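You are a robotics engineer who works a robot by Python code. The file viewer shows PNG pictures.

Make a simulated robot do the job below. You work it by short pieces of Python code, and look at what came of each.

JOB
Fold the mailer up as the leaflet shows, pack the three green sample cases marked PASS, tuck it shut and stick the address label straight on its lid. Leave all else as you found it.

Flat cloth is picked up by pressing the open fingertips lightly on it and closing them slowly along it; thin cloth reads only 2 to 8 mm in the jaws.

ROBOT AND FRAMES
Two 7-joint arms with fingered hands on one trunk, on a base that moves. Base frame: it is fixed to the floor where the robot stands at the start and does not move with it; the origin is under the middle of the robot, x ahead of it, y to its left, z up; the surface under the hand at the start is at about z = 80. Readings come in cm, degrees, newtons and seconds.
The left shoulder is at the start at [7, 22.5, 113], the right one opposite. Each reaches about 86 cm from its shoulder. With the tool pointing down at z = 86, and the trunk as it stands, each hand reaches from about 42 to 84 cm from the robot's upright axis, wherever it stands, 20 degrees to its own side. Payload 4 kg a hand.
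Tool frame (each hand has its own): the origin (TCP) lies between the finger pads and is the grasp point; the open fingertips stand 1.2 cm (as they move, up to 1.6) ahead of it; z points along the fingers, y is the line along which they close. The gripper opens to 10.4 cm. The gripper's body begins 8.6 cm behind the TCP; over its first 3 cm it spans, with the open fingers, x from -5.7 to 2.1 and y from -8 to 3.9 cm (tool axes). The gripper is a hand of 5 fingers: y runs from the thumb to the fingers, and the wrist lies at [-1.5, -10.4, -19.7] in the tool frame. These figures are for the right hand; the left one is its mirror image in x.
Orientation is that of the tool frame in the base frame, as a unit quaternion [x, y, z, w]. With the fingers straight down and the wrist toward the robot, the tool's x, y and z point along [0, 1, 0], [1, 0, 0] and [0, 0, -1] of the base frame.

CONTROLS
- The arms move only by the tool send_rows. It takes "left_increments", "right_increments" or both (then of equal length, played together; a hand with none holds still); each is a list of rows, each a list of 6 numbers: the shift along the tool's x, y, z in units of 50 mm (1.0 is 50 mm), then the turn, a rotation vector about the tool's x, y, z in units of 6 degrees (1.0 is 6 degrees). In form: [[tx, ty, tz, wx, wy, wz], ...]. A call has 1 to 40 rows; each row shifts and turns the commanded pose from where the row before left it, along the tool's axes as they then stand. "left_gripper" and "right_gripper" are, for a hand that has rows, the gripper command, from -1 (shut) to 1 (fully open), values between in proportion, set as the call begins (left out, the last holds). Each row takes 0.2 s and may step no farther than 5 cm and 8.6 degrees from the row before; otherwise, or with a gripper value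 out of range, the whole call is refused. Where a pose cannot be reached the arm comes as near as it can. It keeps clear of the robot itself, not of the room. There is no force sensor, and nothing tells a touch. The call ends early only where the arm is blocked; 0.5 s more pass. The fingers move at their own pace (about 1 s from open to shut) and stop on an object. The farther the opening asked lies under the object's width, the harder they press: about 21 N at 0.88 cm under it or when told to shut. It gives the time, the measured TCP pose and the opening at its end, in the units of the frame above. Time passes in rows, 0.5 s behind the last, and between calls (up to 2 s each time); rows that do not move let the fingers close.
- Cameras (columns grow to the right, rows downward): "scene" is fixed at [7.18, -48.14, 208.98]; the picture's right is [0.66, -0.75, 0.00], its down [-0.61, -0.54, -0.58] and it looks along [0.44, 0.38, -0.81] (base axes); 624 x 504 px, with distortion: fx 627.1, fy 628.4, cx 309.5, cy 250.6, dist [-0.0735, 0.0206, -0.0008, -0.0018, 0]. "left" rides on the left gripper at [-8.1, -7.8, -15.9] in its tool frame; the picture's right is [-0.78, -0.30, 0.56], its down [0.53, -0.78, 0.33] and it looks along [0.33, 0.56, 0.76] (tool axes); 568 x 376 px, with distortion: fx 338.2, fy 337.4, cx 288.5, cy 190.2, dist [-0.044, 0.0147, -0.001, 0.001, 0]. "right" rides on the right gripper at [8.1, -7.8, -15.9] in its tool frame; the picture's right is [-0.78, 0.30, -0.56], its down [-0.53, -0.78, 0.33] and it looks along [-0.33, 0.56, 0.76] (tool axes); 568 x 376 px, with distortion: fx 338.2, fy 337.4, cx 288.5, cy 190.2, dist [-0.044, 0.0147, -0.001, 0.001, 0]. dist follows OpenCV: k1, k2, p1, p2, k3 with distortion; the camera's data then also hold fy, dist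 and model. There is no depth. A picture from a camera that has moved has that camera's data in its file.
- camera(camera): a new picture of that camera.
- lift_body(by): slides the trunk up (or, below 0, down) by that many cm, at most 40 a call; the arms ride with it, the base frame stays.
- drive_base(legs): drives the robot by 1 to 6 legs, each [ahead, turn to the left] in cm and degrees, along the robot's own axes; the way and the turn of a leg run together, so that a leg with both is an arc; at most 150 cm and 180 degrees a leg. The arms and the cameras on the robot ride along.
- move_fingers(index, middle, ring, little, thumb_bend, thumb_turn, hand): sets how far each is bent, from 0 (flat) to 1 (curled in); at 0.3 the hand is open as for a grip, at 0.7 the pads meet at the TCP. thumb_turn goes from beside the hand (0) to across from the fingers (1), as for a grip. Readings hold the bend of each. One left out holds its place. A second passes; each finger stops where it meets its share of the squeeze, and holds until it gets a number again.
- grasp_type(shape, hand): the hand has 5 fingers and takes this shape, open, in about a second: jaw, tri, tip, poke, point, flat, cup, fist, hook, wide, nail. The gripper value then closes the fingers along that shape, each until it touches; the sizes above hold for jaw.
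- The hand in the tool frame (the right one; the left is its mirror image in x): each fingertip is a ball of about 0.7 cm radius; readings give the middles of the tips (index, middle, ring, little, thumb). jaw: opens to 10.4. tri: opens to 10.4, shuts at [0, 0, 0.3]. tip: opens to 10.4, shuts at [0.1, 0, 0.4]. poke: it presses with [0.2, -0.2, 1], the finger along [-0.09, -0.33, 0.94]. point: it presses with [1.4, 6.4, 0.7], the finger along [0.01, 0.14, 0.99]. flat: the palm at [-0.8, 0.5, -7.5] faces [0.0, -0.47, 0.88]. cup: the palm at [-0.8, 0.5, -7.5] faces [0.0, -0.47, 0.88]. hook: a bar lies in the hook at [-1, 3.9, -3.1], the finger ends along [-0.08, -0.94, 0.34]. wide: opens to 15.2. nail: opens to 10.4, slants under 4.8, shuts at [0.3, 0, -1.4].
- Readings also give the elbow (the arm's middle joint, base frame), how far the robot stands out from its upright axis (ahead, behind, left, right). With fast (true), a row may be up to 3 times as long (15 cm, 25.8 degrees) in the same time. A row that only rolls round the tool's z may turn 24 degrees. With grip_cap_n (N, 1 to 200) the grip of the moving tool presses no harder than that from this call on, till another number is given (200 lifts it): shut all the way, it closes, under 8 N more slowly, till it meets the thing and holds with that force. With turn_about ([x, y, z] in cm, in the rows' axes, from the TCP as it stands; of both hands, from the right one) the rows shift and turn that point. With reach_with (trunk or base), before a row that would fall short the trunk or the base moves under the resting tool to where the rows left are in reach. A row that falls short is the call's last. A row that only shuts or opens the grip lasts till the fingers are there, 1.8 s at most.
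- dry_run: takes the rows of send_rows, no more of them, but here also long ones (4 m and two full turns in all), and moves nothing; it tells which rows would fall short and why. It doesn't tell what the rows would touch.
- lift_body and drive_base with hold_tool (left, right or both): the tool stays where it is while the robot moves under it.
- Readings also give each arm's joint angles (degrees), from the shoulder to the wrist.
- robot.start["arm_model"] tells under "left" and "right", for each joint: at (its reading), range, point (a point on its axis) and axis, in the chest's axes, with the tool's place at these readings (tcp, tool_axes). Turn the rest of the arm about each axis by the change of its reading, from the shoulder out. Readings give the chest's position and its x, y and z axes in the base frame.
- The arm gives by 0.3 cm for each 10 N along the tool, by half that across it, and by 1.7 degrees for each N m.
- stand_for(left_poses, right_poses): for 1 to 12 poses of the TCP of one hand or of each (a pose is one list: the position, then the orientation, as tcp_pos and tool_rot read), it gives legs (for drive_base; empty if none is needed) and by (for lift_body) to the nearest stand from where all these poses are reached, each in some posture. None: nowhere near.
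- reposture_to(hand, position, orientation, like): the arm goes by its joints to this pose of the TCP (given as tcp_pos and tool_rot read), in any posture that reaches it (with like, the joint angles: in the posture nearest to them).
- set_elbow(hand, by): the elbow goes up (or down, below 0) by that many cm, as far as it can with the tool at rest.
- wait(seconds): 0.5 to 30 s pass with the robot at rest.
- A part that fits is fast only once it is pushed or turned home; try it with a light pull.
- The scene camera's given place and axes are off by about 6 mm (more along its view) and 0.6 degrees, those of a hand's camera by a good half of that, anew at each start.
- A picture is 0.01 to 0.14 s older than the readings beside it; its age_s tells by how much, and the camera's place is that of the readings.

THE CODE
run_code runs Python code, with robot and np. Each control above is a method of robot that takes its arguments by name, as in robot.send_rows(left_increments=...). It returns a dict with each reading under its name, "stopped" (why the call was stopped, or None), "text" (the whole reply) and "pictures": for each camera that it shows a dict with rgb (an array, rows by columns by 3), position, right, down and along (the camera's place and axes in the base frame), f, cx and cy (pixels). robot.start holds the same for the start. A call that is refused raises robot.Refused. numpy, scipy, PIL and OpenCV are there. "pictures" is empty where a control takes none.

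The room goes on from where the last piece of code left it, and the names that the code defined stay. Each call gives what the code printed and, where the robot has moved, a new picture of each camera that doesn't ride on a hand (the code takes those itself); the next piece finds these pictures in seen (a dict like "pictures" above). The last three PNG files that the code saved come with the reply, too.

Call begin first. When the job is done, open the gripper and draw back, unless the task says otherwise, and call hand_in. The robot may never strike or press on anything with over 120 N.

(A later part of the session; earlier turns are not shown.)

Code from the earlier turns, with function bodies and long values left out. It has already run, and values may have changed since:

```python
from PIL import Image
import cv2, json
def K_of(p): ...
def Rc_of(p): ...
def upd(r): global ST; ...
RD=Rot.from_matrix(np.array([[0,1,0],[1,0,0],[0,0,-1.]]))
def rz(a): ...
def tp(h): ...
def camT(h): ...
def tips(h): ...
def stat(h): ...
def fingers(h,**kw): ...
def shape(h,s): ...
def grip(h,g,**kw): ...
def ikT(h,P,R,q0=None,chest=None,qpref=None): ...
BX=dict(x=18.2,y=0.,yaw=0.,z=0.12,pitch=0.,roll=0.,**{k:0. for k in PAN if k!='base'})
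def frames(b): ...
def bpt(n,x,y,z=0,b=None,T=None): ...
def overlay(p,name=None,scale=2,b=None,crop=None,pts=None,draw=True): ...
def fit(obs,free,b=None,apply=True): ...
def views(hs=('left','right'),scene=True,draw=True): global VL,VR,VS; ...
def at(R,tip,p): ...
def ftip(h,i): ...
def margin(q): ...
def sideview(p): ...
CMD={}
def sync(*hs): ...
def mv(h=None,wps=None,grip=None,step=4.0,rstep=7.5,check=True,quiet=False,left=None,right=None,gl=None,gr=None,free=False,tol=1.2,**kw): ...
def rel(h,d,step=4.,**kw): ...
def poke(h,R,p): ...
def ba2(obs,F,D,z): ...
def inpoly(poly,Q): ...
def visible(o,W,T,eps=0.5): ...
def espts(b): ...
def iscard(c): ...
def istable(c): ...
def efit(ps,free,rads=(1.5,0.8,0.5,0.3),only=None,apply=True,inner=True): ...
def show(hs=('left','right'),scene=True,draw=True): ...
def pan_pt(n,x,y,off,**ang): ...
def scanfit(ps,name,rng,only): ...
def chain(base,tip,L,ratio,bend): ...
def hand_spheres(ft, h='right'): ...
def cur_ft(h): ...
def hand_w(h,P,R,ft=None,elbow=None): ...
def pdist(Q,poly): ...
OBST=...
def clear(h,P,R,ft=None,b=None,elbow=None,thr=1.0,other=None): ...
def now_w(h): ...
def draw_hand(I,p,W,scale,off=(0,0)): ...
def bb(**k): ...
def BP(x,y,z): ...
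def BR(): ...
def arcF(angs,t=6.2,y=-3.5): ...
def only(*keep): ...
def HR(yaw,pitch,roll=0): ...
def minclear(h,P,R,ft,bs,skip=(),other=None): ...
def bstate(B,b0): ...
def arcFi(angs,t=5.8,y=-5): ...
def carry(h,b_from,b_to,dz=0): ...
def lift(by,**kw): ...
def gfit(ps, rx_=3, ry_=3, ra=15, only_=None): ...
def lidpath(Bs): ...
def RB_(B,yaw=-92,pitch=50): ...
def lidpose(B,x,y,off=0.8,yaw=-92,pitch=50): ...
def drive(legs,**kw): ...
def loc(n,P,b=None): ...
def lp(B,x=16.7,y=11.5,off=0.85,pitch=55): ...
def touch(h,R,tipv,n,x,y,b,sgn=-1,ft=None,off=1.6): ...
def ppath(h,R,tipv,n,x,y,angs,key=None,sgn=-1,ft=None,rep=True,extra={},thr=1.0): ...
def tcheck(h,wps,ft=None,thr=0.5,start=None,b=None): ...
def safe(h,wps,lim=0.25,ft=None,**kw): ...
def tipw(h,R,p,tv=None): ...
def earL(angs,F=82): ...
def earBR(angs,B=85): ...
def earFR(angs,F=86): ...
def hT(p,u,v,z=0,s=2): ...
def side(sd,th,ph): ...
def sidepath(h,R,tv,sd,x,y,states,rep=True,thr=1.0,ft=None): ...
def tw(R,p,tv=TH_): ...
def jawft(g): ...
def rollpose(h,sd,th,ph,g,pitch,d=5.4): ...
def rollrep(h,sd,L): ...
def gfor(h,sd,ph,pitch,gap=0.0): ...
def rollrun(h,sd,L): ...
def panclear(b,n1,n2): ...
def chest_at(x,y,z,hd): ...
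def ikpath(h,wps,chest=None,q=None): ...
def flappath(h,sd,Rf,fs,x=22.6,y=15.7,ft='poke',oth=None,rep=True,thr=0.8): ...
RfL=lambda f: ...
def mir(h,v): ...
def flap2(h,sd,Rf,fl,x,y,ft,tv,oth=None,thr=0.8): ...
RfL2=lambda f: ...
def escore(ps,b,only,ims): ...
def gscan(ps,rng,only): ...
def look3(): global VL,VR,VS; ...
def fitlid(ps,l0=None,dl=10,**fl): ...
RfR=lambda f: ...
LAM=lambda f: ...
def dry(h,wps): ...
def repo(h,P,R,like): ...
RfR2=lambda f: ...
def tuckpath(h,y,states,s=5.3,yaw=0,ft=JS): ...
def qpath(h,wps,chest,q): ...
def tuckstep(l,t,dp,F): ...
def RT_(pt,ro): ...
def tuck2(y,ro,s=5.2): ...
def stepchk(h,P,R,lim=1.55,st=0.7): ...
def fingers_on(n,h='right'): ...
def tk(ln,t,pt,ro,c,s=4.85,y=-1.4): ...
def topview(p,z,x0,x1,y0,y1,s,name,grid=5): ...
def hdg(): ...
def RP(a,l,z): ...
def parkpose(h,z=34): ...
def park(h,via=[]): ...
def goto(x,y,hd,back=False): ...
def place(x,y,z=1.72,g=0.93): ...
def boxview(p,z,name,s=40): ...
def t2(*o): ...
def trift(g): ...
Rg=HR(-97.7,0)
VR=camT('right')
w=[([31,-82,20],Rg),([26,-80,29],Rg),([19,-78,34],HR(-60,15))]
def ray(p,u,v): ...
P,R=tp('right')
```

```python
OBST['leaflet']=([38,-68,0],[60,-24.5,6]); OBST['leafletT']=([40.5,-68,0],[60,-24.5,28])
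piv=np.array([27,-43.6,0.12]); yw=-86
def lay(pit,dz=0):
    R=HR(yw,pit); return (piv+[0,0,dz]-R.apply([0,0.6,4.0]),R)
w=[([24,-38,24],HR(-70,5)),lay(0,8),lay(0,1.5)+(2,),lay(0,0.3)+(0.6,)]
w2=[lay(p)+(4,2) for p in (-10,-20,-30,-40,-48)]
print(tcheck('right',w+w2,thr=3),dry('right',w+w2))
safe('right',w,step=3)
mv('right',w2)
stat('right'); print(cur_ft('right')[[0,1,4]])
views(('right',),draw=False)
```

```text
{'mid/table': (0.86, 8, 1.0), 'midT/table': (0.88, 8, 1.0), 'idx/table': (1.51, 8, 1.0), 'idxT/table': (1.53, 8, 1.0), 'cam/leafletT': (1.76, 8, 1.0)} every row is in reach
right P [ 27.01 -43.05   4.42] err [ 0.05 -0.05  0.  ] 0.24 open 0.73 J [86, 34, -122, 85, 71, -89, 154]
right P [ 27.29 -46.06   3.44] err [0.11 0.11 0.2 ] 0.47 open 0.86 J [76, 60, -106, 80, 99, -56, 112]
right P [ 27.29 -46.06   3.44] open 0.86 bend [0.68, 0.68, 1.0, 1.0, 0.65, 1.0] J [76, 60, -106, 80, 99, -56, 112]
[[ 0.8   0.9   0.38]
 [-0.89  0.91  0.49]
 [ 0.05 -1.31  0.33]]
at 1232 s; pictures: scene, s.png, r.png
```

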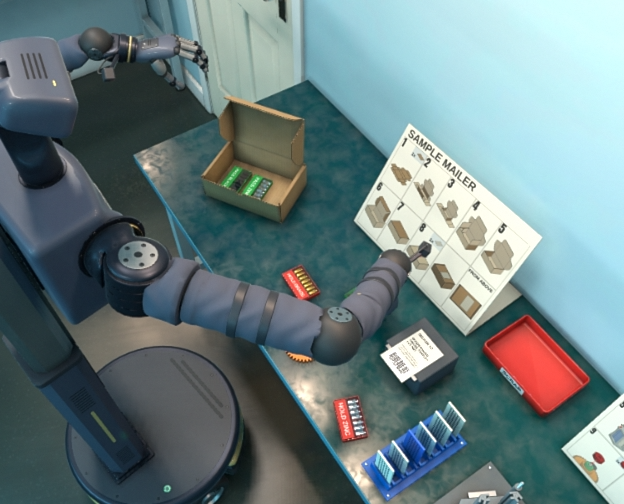

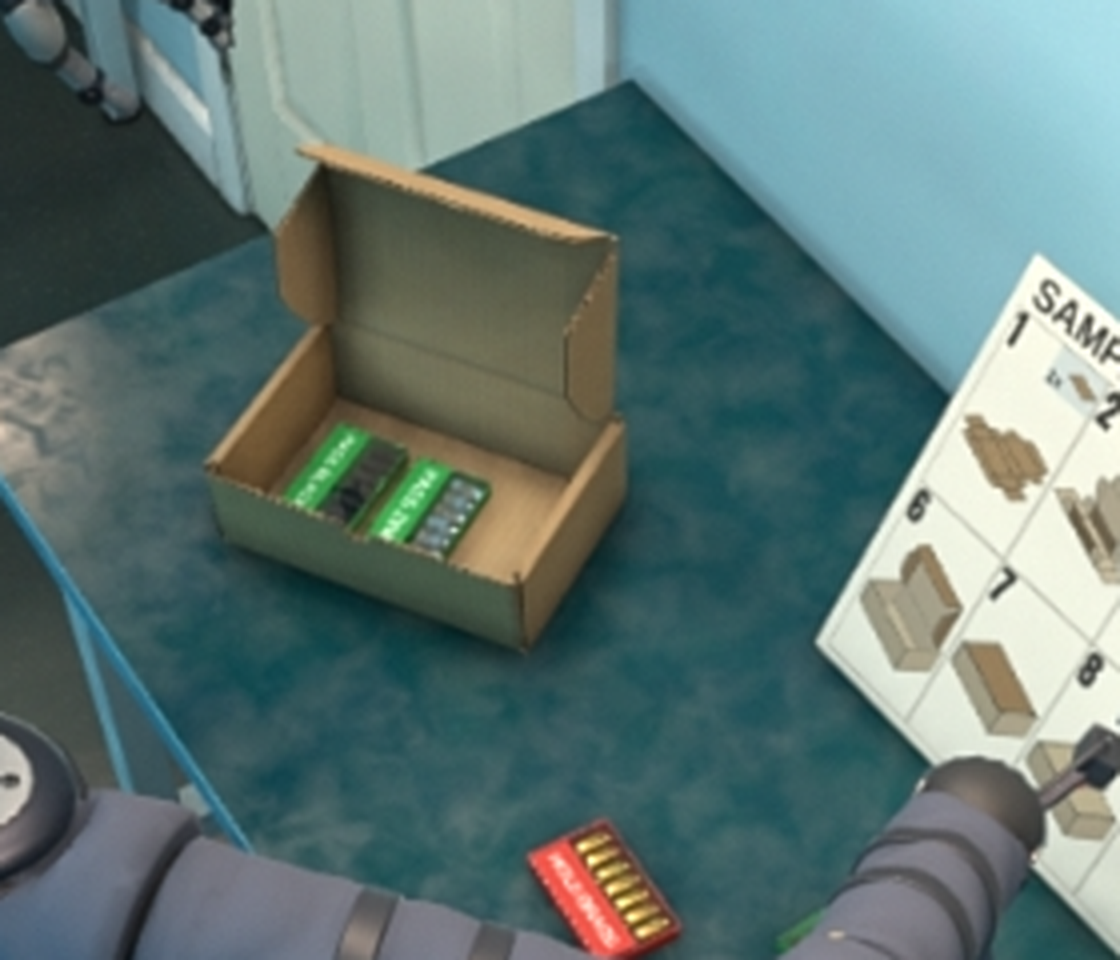

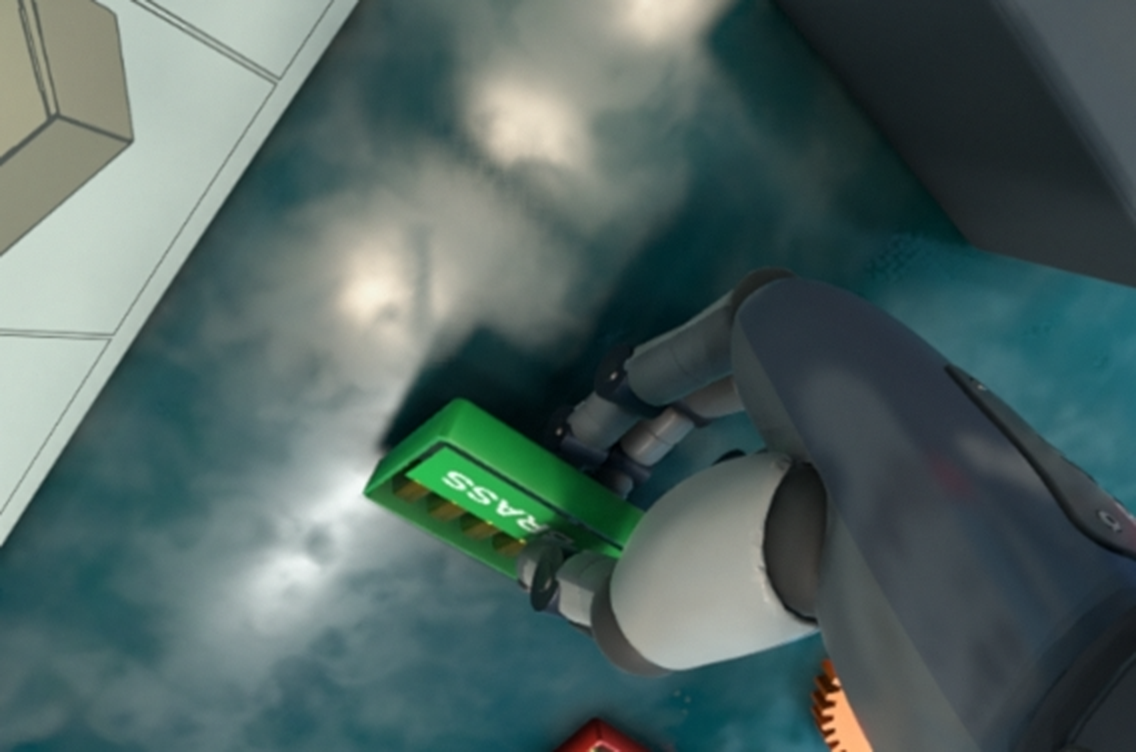

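```python
fingers('right',thumb_bend=0.45); upd(robot.wait(seconds=0.7)); print(cur_ft('right')[[0,1,4]])
P,R=CMD['right']
w=[(P+[0,-1.5,-0.6],R,0.4),(P+[0,-4.0,-0.6],R,0.4)]
print(tcheck('right',w,thr=3))
mv('right',w)
safe('right',[(P+[-1,-4.5,5],R,2),([25,-47,12],HR(-50,-10))])
views(('right',),draw=False)
```

```text
[[ 0.8   0.9   0.38]
 [-0.87  1.06  0.42]
 [-0.38 -3.89  0.29]]
{'mid/table': (0.3, 0, 1.0), 'midT/table': (0.32, 0, 1.0), 'palm/disp': (0.84, 1, 1.0), 'idx/table': (0.91, 0, 1.0), 'idxT/table': (0.93, 0, 1.0), 'rng/disp': (0.98, 1, 1.0), 'mid/disp': (1.0, 1, 1.0), 'lit/disp': (1.16, 1, 1.0), 'idx/disp': (1.18, 1, 1.0), 'cam/leafletT': (1.76, 0, 0.5), 'palm/label': (2.71, 1, 1.0), 'lit/label': (2.86, 1, 1.0)}
right P [ 27.3  -50.16   2.42] err [ 0.12  0.01 -0.22] 0.4 open 3.51 J [74, 62, -105, 76, 102, -56, 104]
right P [ 25.13 -46.95  11.95] err [ 0.13  0.05 -0.05] 0.2 open 3.56 J [92, 59, -113, 108, 58, -80, 116]
at 1239 s; pictures: scene, s.png, r.png
```

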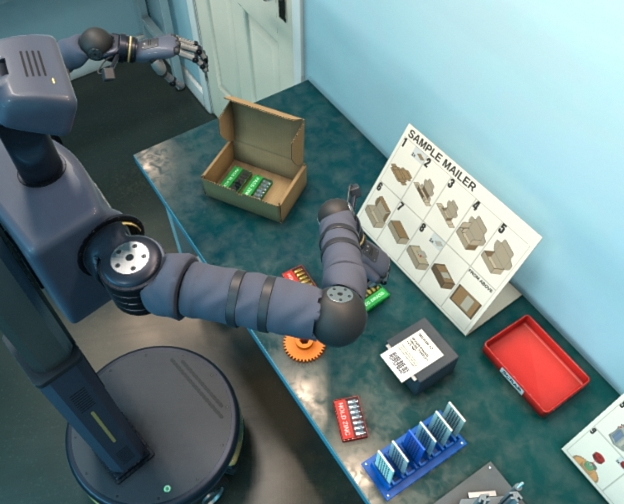

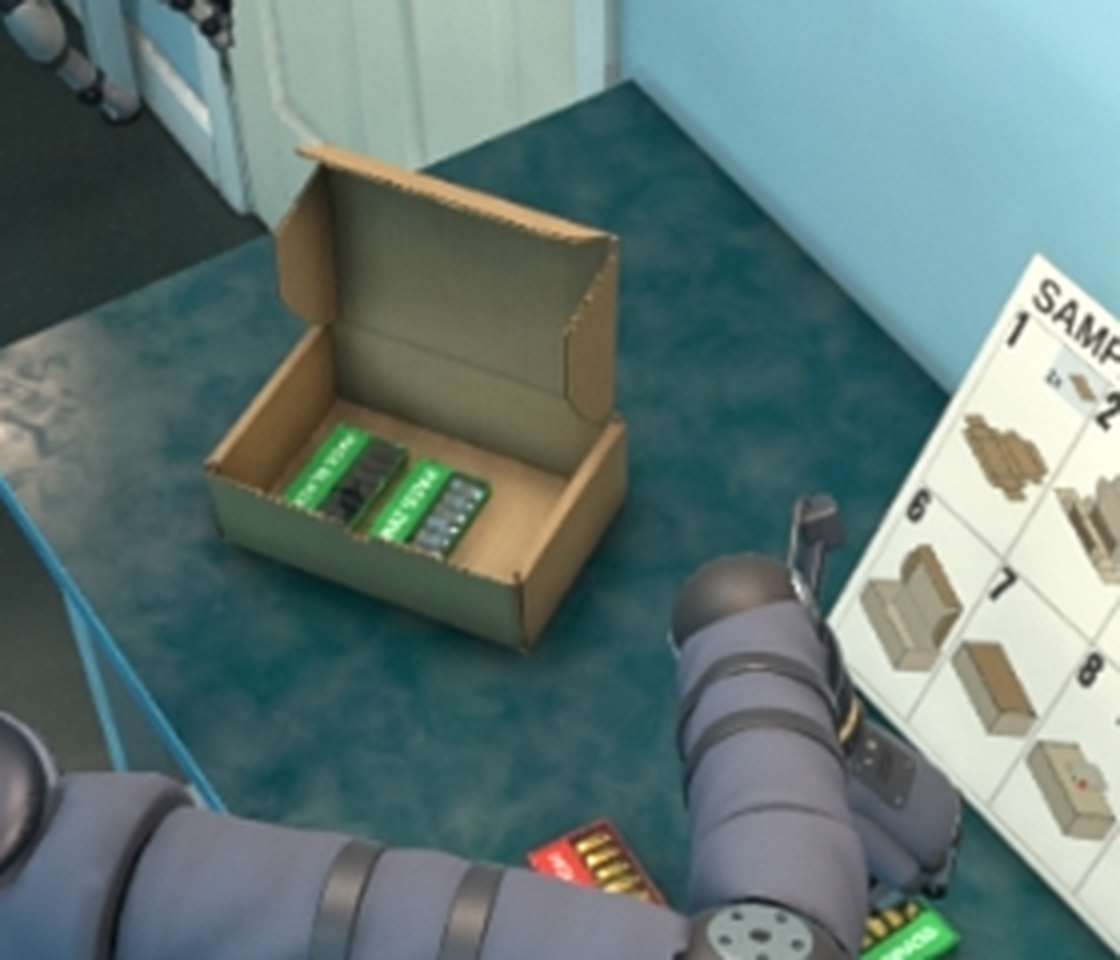

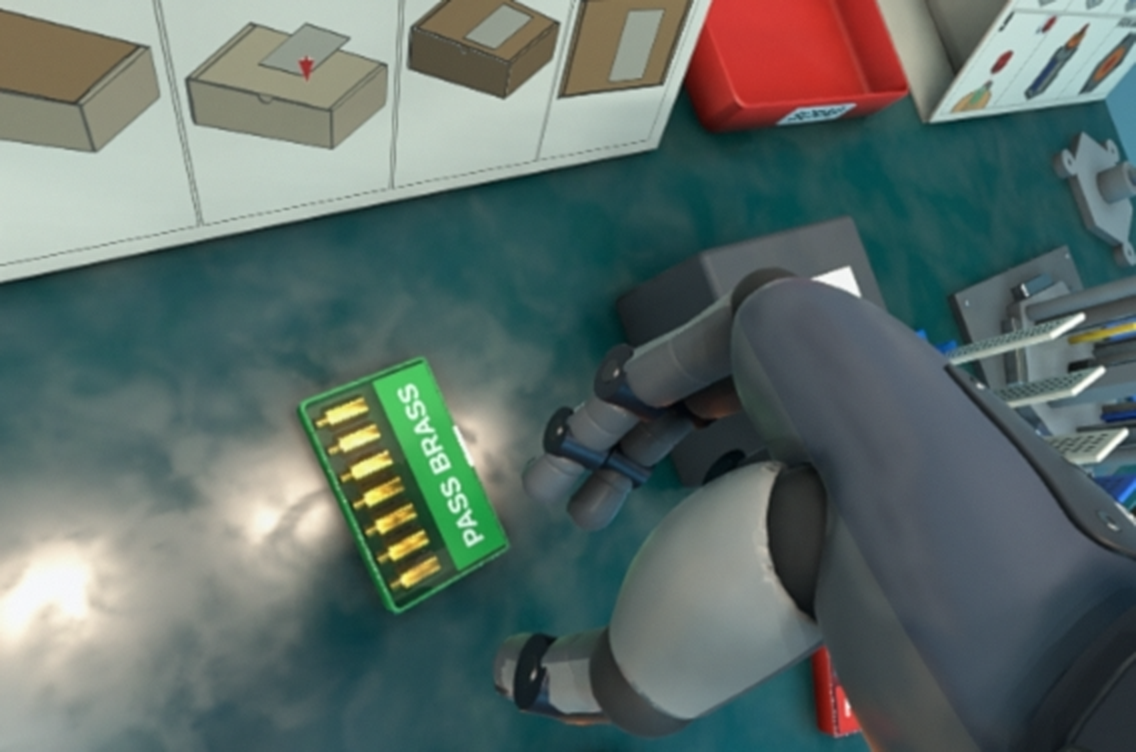

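```python
cs=np.array([hT(VR,u,v,1.3) for u,v in [(294,407),(426,355),(511,549),(396,614)]]); print(cs.round(2)); Cc=cs.mean(0); d=(cs[0]+cs[1]-cs[2]-cs[3])/2; ang=np.degrees(np.arctan2(d[1],d[0])); print(Cc.round(2),ang,np.linalg.norm(d))
Rp=BR()*RD
for x in (-0.3,-0.7,-1.2):
  for y in (-4.2,-4.7,-5.2,-5.7):
    print(x,y,tcheck('right',[(BP(x,y,1.6),Rp)],ft=trift(0.9),start=(BP(x-0.7,y,14),Rp),thr=0.8))
print(clear('right',[*Cc[:2],1.4],HR(ang,0),trift(1),thr=3))
```

```text
[[ 31.49 -43.17   1.3 ]
 [ 32.01 -48.99   1.3 ]
 [ 22.83 -49.57   1.3 ]
 [ 22.51 -44.09   1.3 ]]
[ 27.21 -46.46   1.3 ] 4.7097891783829215 9.107111769106313
-0.3 -4.2 {'midT/base': (0.32, 0, 1.0), 'idxT/base': (0.35, 0, 1.0), 'thbT/base': (0.38, 0, 1.0), 'midT/table': (0.52, 0, 1.0), 'idxT/table': (0.55, 0, 1.0), 'thbT/table': (0.58, 0, 1.0), 'mid/B': (0.62, 0, 1.0), 'midT/B': (0.64, 0, 1.0), 'thbT/F': (0.67, 0, 0.9)}
-0.3 -4.7 {'midT/base': (0.32, 0, 1.0), 'idxT/base': (0.35, 0, 1.0), 'thbT/base': (0.38, 0, 1.0), 'midT/table': (0.52, 0, 1.0), 'idxT/table': (0.55, 0, 1.0), 'thbT/table': (0.58, 0, 1.0), 'lit/fR': (0.59, 0, 0.7), 'mid/B': (0.62, 0, 1.0), 'midT/B': (0.64, 0, 1.0), 'thbT/F': (0.67, 0, 0.9), 'palm/fR': (0.78, 0, 0.7)}
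-0.3 -5.2 {'lit/fR': (0.32, 0, 0.7), 'midT/base': (0.32, 0, 1.0), 'idxT/base': (0.35, 0, 1.0), 'thbT/base': (0.38, 0, 1.0), 'midT/table': (0.52, 0, 1.0), 'idxT/table': (0.55, 0, 1.0), 'thbT/table': (0.58, 0, 1.0), 'palm/fR': (0.6, 0, 0.7), 'mid/B': (0.62, 0, 1.0), 'midT/B': (0.64, 0, 1.0), 'thbT/F': (0.67, 0, 0.9), 'lit/sR': (0.71, 0, 1.0), 'lit/iR': (0.71, 0, 1.0)}
-0.3 -5.7 {'lit/fR': (0.19, 0, 0.6), 'lit/sR': (0.22, 0, 1.0), 'lit/iR': (0.22, 0, 1.0), 'midT/base': (0.32, 0, 1.0), 'idxT/base': (0.35, 0, 1.0), 'thbT/base': (0.38, 0, 1.0), 'midT/table': (0.52, 0, 1.0), 'palm/fR': (0.54, 0, 0.7), 'idxT/table': (0.55, 0, 1.0), 'thbT/table': (0.58, 0, 1.0), 'mid/B': (0.62, 0, 1.0), 'midT/B': (0.64, 0, 1.0), 'thbT/F': (0.67, 0, 0.9), 'rng/fR': (0.68, 0, 0.6), 'lit/eBR': (0.68, 0, 1.0), 'litT/sR': (0.75, 0, 1.0), 'litT/iR': (0.75, 0, 1.0)}
-0.7 -4.2 {'thbT/F': (0.27, 0, 1.0), 'midT/base': (0.32, 0, 1.0), 'idxT/base': (0.35, 0, 1.0), 'thbT/base': (0.38, 0, 1.0), 'midT/table': (0.52, 0, 1.0), 'idxT/table': (0.55, 0, 1.0), 'thbT/table': (0.58, 0, 1.0)}
-0.7 -4.7 {'thbT/F': (0.27, 0, 1.0), 'midT/base': (0.32, 0, 1.0), 'idxT/base': (0.35, 0, 1.0), 'thbT/base': (0.38, 0, 1.0), 'midT/table': (0.52, 0, 1.0), 'idxT/table': (0.55, 0, 1.0), 'thbT/table': (0.58, 0, 1.0)}
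-0.7 -5.2 {'thbT/F': (0.27, 0, 1.0), 'midT/base': (0.32, 0, 1.0), 'idxT/base': (0.35, 0, 1.0), 'thbT/base': (0.38, 0, 1.0), 'midT/table': (0.52, 0, 1.0), 'idxT/table': (0.55, 0, 1.0), 'thbT/table': (0.58, 0, 1.0), 'lit/fR': (0.69, 0, 0.7), 'lit/sR': (0.71, 0, 1.0), 'lit/iR': (0.71, 0, 1.0)}
-0.7 -5.7 {'lit/sR': (0.22, 0, 1.0), 'lit/iR': (0.22, 0, 1.0), 'thbT/F': (0.27, 0, 1.0), 'midT/base': (0.32, 0, 1.0), 'idxT/base': (0.35, 0, 1.0), 'thbT/base': (0.38, 0, 1.0), 'midT/table': (0.52, 0, 1.0), 'idxT/table': (0.55, 0, 1.0), 'thbT/table': (0.58, 0, 1.0), 'lit/fR': (0.59, 0, 0.5), 'lit/eBR': (0.73, 0, 1.0), 'litT/sR': (0.75, 0, 1.0), 'litT/iR': (0.75, 0, 1.0), 'rng/fR': (0.76, 0, 0.7), 'palm/fR': (0.77, 0, 0.7)}
-1.2 -4.2 {'thbT/F': (-0.23, 0, 1.0), 'midT/base': (0.32, 0, 1.0), 'idxT/base': (0.35, 0, 1.0), 'thbT/base': (0.38, 0, 1.0), 'thb/F': (0.41, 0, 1.0), 'midT/table': (0.52, 0, 1.0), 'idxT/table': (0.55, 0, 1.0), 'thbT/table': (0.58, 0, 1.0)}
-1.2 -4.7 {'thbT/F': (-0.23, 0, 1.0), 'midT/base': (0.32, 0, 1.0), 'idxT/base': (0.35, 0, 1.0), 'thbT/base': (0.38, 0, 1.0), 'thb/F': (0.41, 0, 1.0), 'midT/table': (0.52, 0, 1.0), 'idxT/table': (0.55, 0, 1.0), 'thbT/table': (0.58, 0, 1.0)}
-1.2 -5.2 {'thbT/F': (-0.23, 0, 1.0), 'midT/base': (0.32, 0, 1.0), 'idxT/base': (0.35, 0, 1.0), 'thbT/base': (0.38, 0, 1.0), 'thb/F': (0.41, 0, 1.0), 'midT/table': (0.52, 0, 1.0), 'idxT/table': (0.55, 0, 1.0), 'thbT/table': (0.58, 0, 1.0), 'lit/sR': (0.71, 0, 1.0), 'lit/iR': (0.71, 0, 1.0)}
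-1.2 -5.7 {'thbT/F': (-0.23, 0, 1.0), 'lit/sR': (0.22, 0, 1.0), 'lit/iR': (0.22, 0, 1.0), 'midT/base': (0.32, 0, 1.0), 'idxT/base': (0.35, 0, 1.0), 'thbT/base': (0.38, 0, 1.0), 'thb/F': (0.41, 0, 1.0), 'midT/table': (0.52, 0, 1.0), 'idxT/table': (0.55, 0, 1.0), 'thbT/table': (0.58, 0, 1.0), 'litT/sR': (0.75, 0, 1.0), 'litT/iR': (0.75, 0, 1.0), 'lit/eBR': (0.77, 0, 1.0)}
{'midT/table': 0.32, 'idxT/table': 0.35, 'thbT/table': 0.38, 'mid/table': 1.88, 'idx/table': 1.93, 'thb/table': 2.62}
at 1239 s; pictures: none, as the robot has not moved
```

```python
Rg=HR(ang,0); G=Cc[:2]+rz(ang).apply([0,0.8,0])[:2]
shape('right','tri'); grip('right',1,grip_cap_n=15); upd(robot.wait(seconds=1))
print(cur_ft('right')[[0,1,4]])
safe('right',[([*G,10],Rg),([*G,3.5],Rg,2)])
mv('right',[([*G,1.38],Rg,0.6)])
VR=camT('right'); Image.fromarray(VR['rgb']).resize((1136,752),Image.LANCZOS).save('r0.png')
grip('right',0.4,grip_cap_n=15); upd(robot.wait(seconds=1)); stat('right'); print(cur_ft('right')[[0,1,4]])
mv('right',[([*G,3.0],Rg,0.5)]); stat('right'); print(cur_ft('right')[[0,1,4]])
VR=camT('right'); Image.fromarray(VR['rgb']).resize((1136,752),Image.LANCZOS).save('r.png')
```

```text
[[ 0.87  5.8   0.27]
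 [-0.87  5.92  0.34]
 [ 0.02 -6.01  0.1 ]]
right P [ 27.27 -45.66   3.43] err [ 0.13  0.01 -0.07] 0.18 open 9.69 J [83, 62, -121, 104, 29, -40, 84]
right P [ 27.17 -45.62   1.42] err [0.02 0.04 0.04] 0.25 open 9.69 J [79, 61, -120, 101, 26, -39, 87]
right P [ 27.16 -45.6    1.42] open 8.87 bend [0.36, 0.35, 1.0, 1.0, 0.36, 0.98] J [79, 61, -120, 101, 26, -39, 87]
[[ 0.95  5.23  0.36]
 [-0.96  5.2   0.47]
 [-0.01 -5.    0.32]]
right P [ 27.28 -45.59   2.89] err [ 0.13  0.07 -0.11] 0.26 open 8.86 J [82, 62, -120, 103, 29, -40, 84]
right P [ 27.28 -45.59   2.89] open 8.86 bend [0.36, 0.36, 1.0, 1.0, 0.36, 0.98] J [82, 62, -120, 103, 29, -40, 84]
[[ 0.95  5.23  0.36]
 [-0.96  5.2   0.47]
 [-0.01 -5.    0.32]]
at 1252 s; pictures: scene, r0.png, r.png
```

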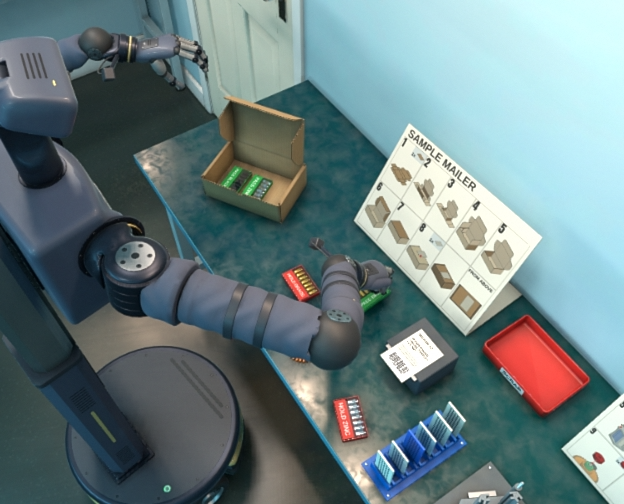

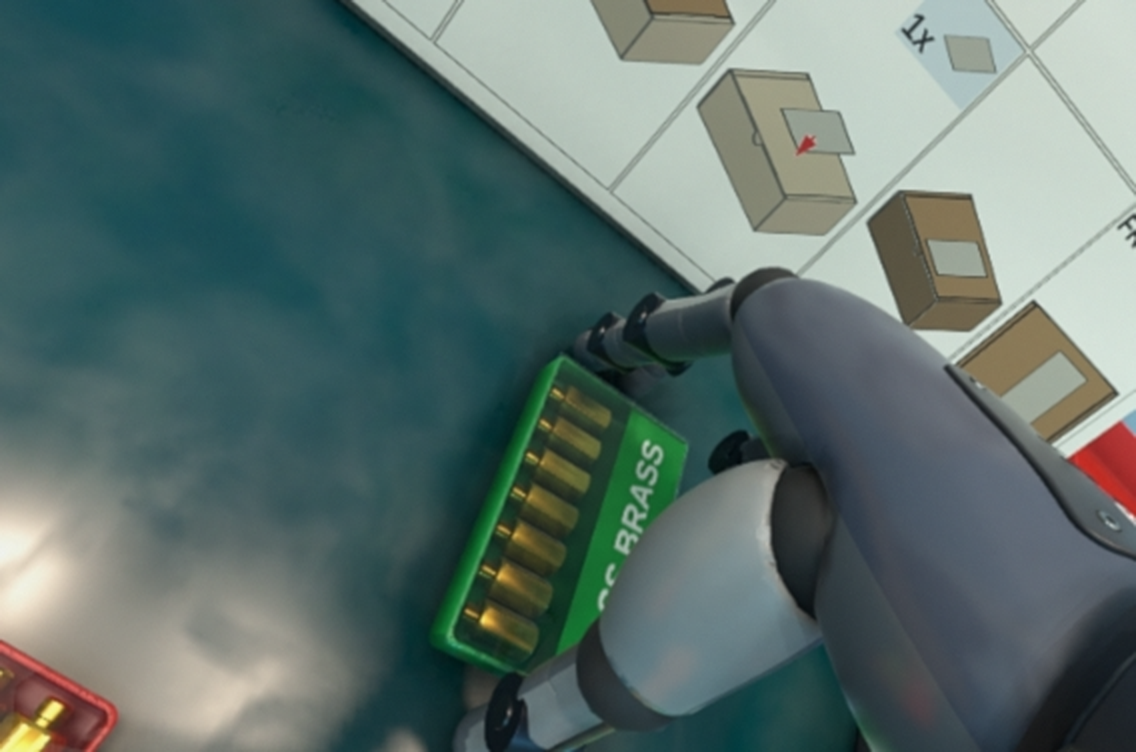

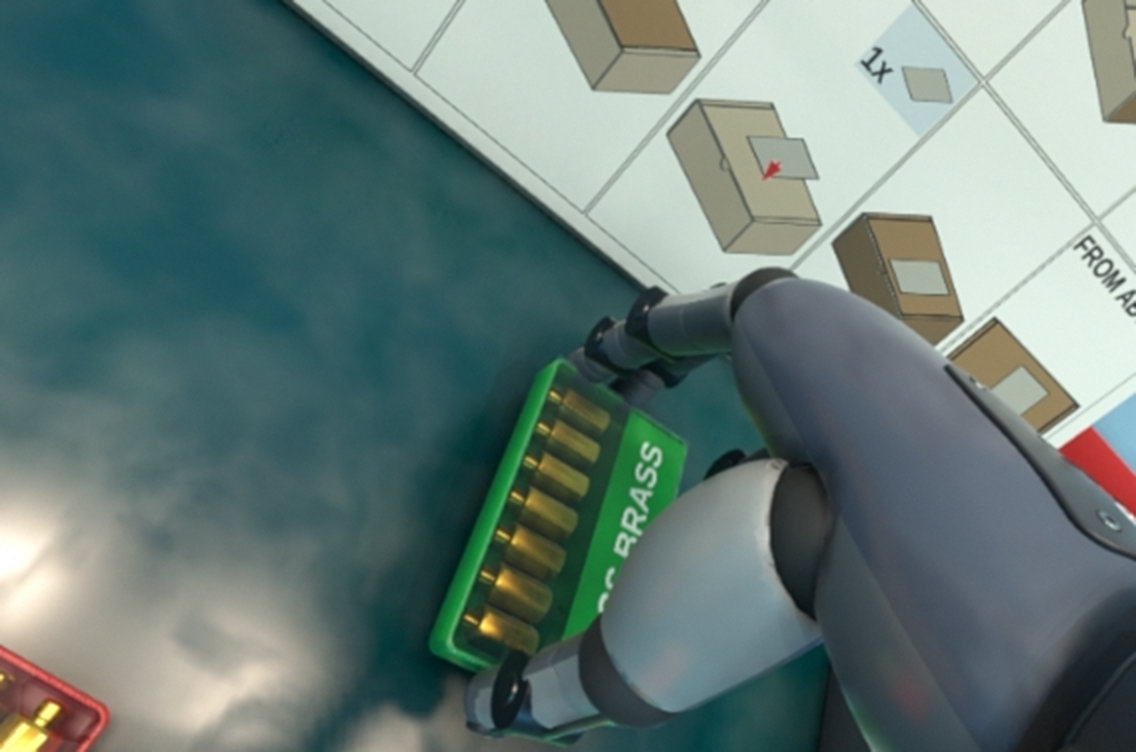

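```python
w=[([*G,11],Rg,2),(BP(-12,-20,12),Rp,3),(BP(-8,-5.0,12),Rp,3),(BP(-0.7,-5.0,11),Rp,2),(BP(-0.45,-5.05,5),Rp,1.5)]
print(tcheck('right',w,thr=1.5),dry('right',w))
safe('right',w)
views(('right',))
```

```text
{'lit/fR': (0.35, 4, 1.0), 'palm/fR': (0.6, 4, 1.0), 'rng/fR': (1.32, 4, 0.9), 'thbT/F': (1.43, 4, 1.0)} every row is in reach
right P [25.14 -5.93  4.97] err [ 0.31  0.01 -0.03] 0.34 open 8.8 J [80, 9, -112, 81, 43, -48, 76]
at 1258 s; pictures: scene, s.png, r.png
```

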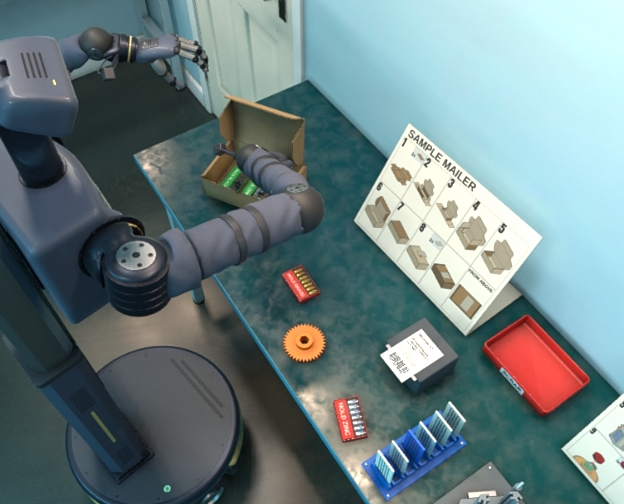

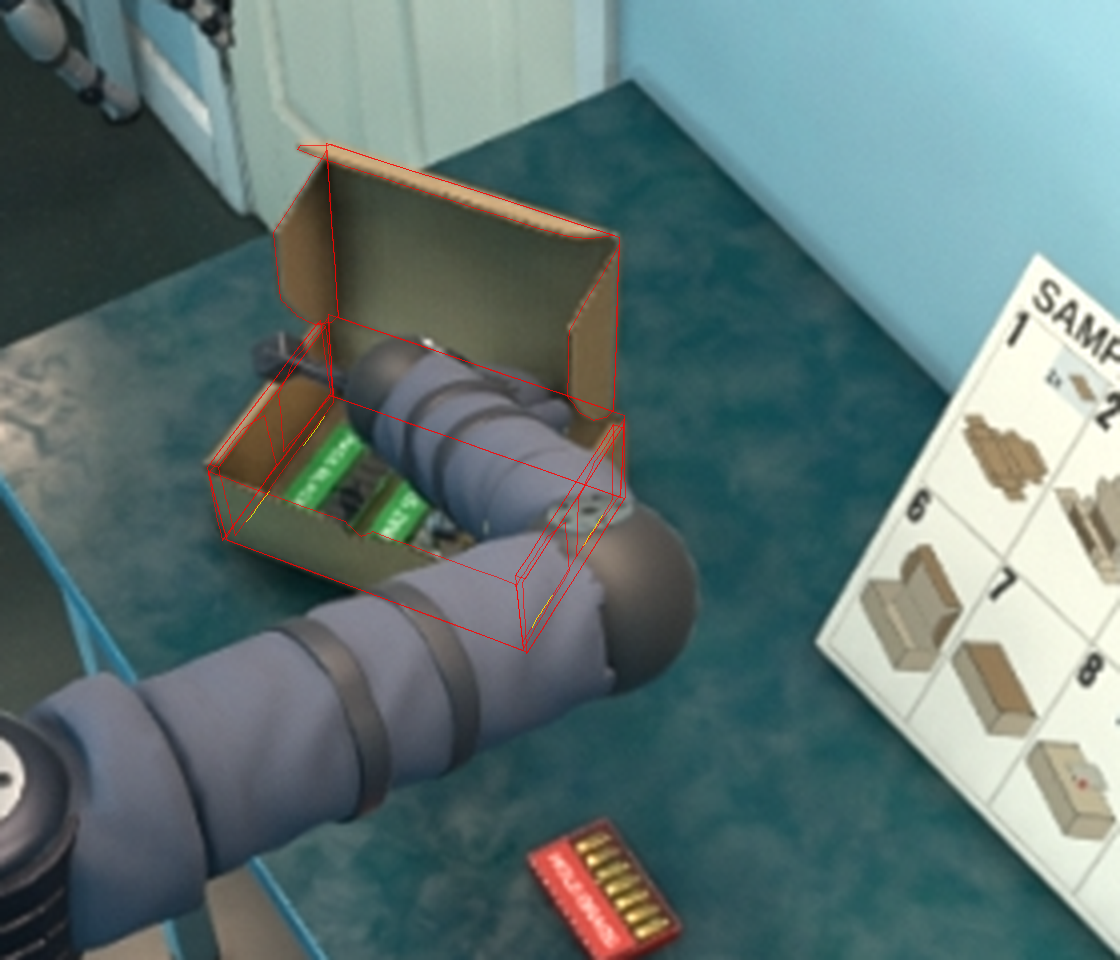

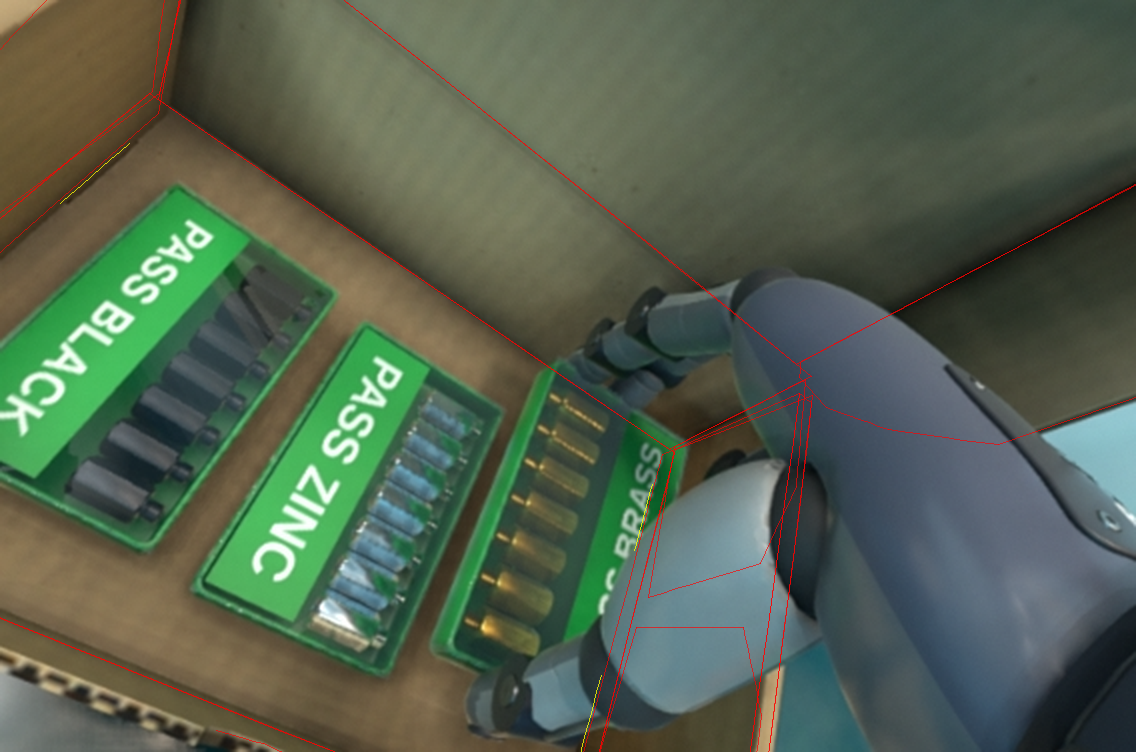

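```python
def toB(P): return BR().inv().apply(np.array(P)-[BX['x'],BX['y'],0])
print('zinc',[toB(hT(VR,u,v,1.5)).round(2) for u,v in [(503,410),(386,678),(364,320),(190,592)]])
print('black',[toB(hT(VR,u,v,1.5)).round(2) for u,v in [(176,183),(340,293),(148,554)]])
zc=tp('right')[0][2]-1.42
print('brass bottom left',[toB(hT(VR,u,v,zc)).round(2) for u,v in [(541,372),(429,645)]], 'top',[toB(hT(VR,u,v,zc+1.3)).round(2) for u,v in [(562,358),(447,640),(688,440)]], toB(tp('right')[0]).round(2))
```

```text
zinc [array([ 3.74, -3.25,  1.5 ]), array([-5.38, -3.25,  1.5 ]), array([3.78, 2.21, 1.5 ]), array([-5.43,  2.24,  1.5 ])]
black [array([4.23, 8.78, 1.5 ]), array([4.14, 3.27, 1.5 ]), array([-5.05,  3.54,  1.5 ])]
brass bottom left [array([ 4.51, -3.25,  3.55]), array([-4.54, -3.28,  3.55])] top [array([ 4.48, -3.23,  4.85]), array([-4.51, -3.17,  4.85]), array([ 4.66, -8.64,  4.85])] [-0.18 -5.2   4.97]
at 1258 s; pictures: none, as the robot has not moved
```

```python
mv('right',[(BP(-0.6,-5.45,3.6),Rp,0.5)]); print(toB(tp('right')[0]).round(2))
mv('right',[(BP(-0.5,-5.5,1.68),Rp,0.4)]); print(toB(tp('right')[0]).round(2))
grip('right',0.95); upd(robot.wait(seconds=1.5)); print(cur_ft('right')[[0,1,4]])
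views(('right',),scene=False)
```

```text
right P [24.96 -6.29  3.74] err [0.04 0.07 0.14] 0.17 open 8.75 J [79, 10, -113, 81, 41, -48, 77]
[-0.53 -5.42  3.74]
right P [25.04 -6.34  1.68] err [0.01 0.01 0.  ] 0.17 open 8.75 J [76, 8, -114, 78, 40, -46, 78]
[-0.49 -5.5   1.68]
[[ 0.87  5.81  0.36]
 [-0.8   5.77  0.33]
 [ 0.1  -5.84  0.19]]
at 1268 s; pictures: scene, r.png
```

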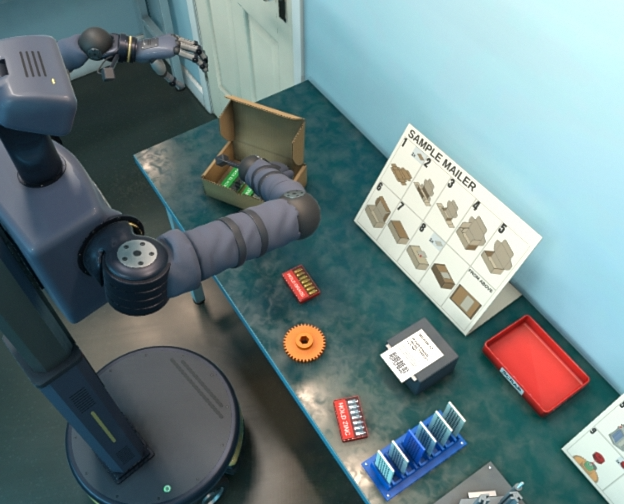

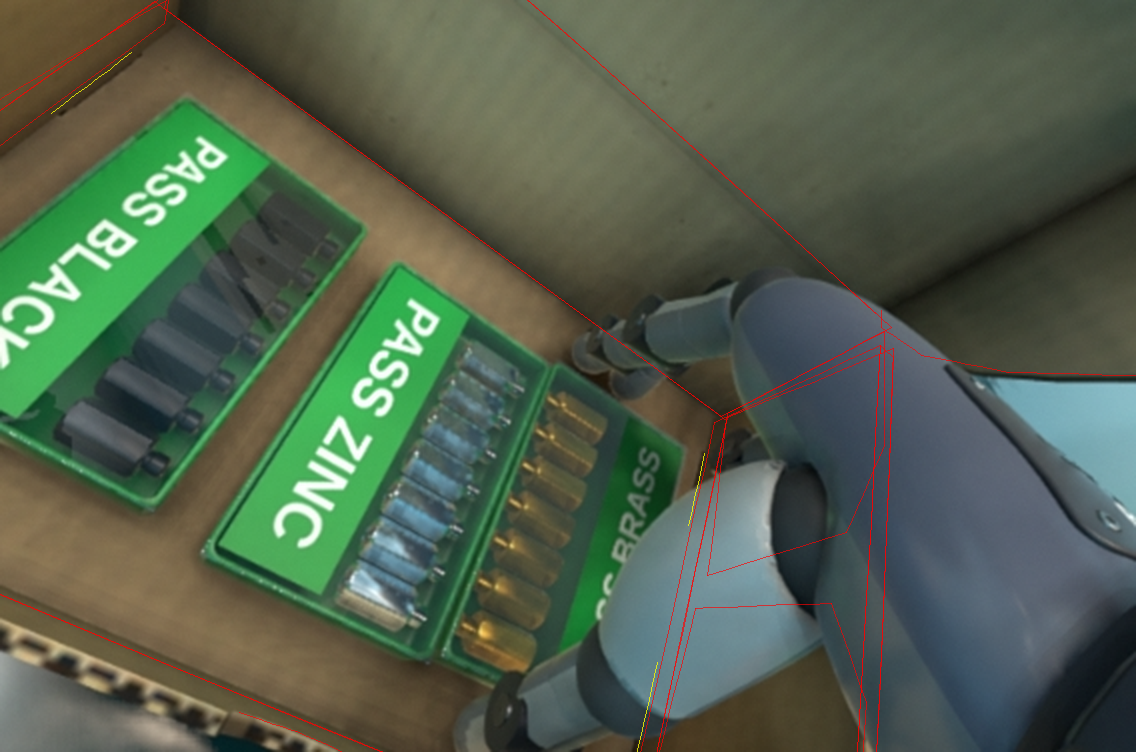

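```python
mv('right',[(BP(-0.5,-5.3,3.4),Rp,0.8)],free=True)
VR=camT('right'); boxview(VR,1.5,'b0.png')
grip('right',0.3,grip_cap_n=200)
safe('right',[(BP(-0.9,-4.5,6),Rp,1.5),(BP(-2,-4,13),Rp,2),(BP(-8,-6,16),Rp)])
views(('right','left'))
```

```text
right P [25.01 -6.38  3.47] err [ 0.08 -0.2   0.07] 0.33 open 9.52 J [78, 9, -113, 80, 41, -47, 77]
right P [ 18.83 -10.73  15.97] err [-0.09 -0.   -0.03] 0.17 open 6.77 J [91, 21, -108, 109, 46, -62, 82]
at 1277 s; pictures: scene, s.png, l.png, r.png
```

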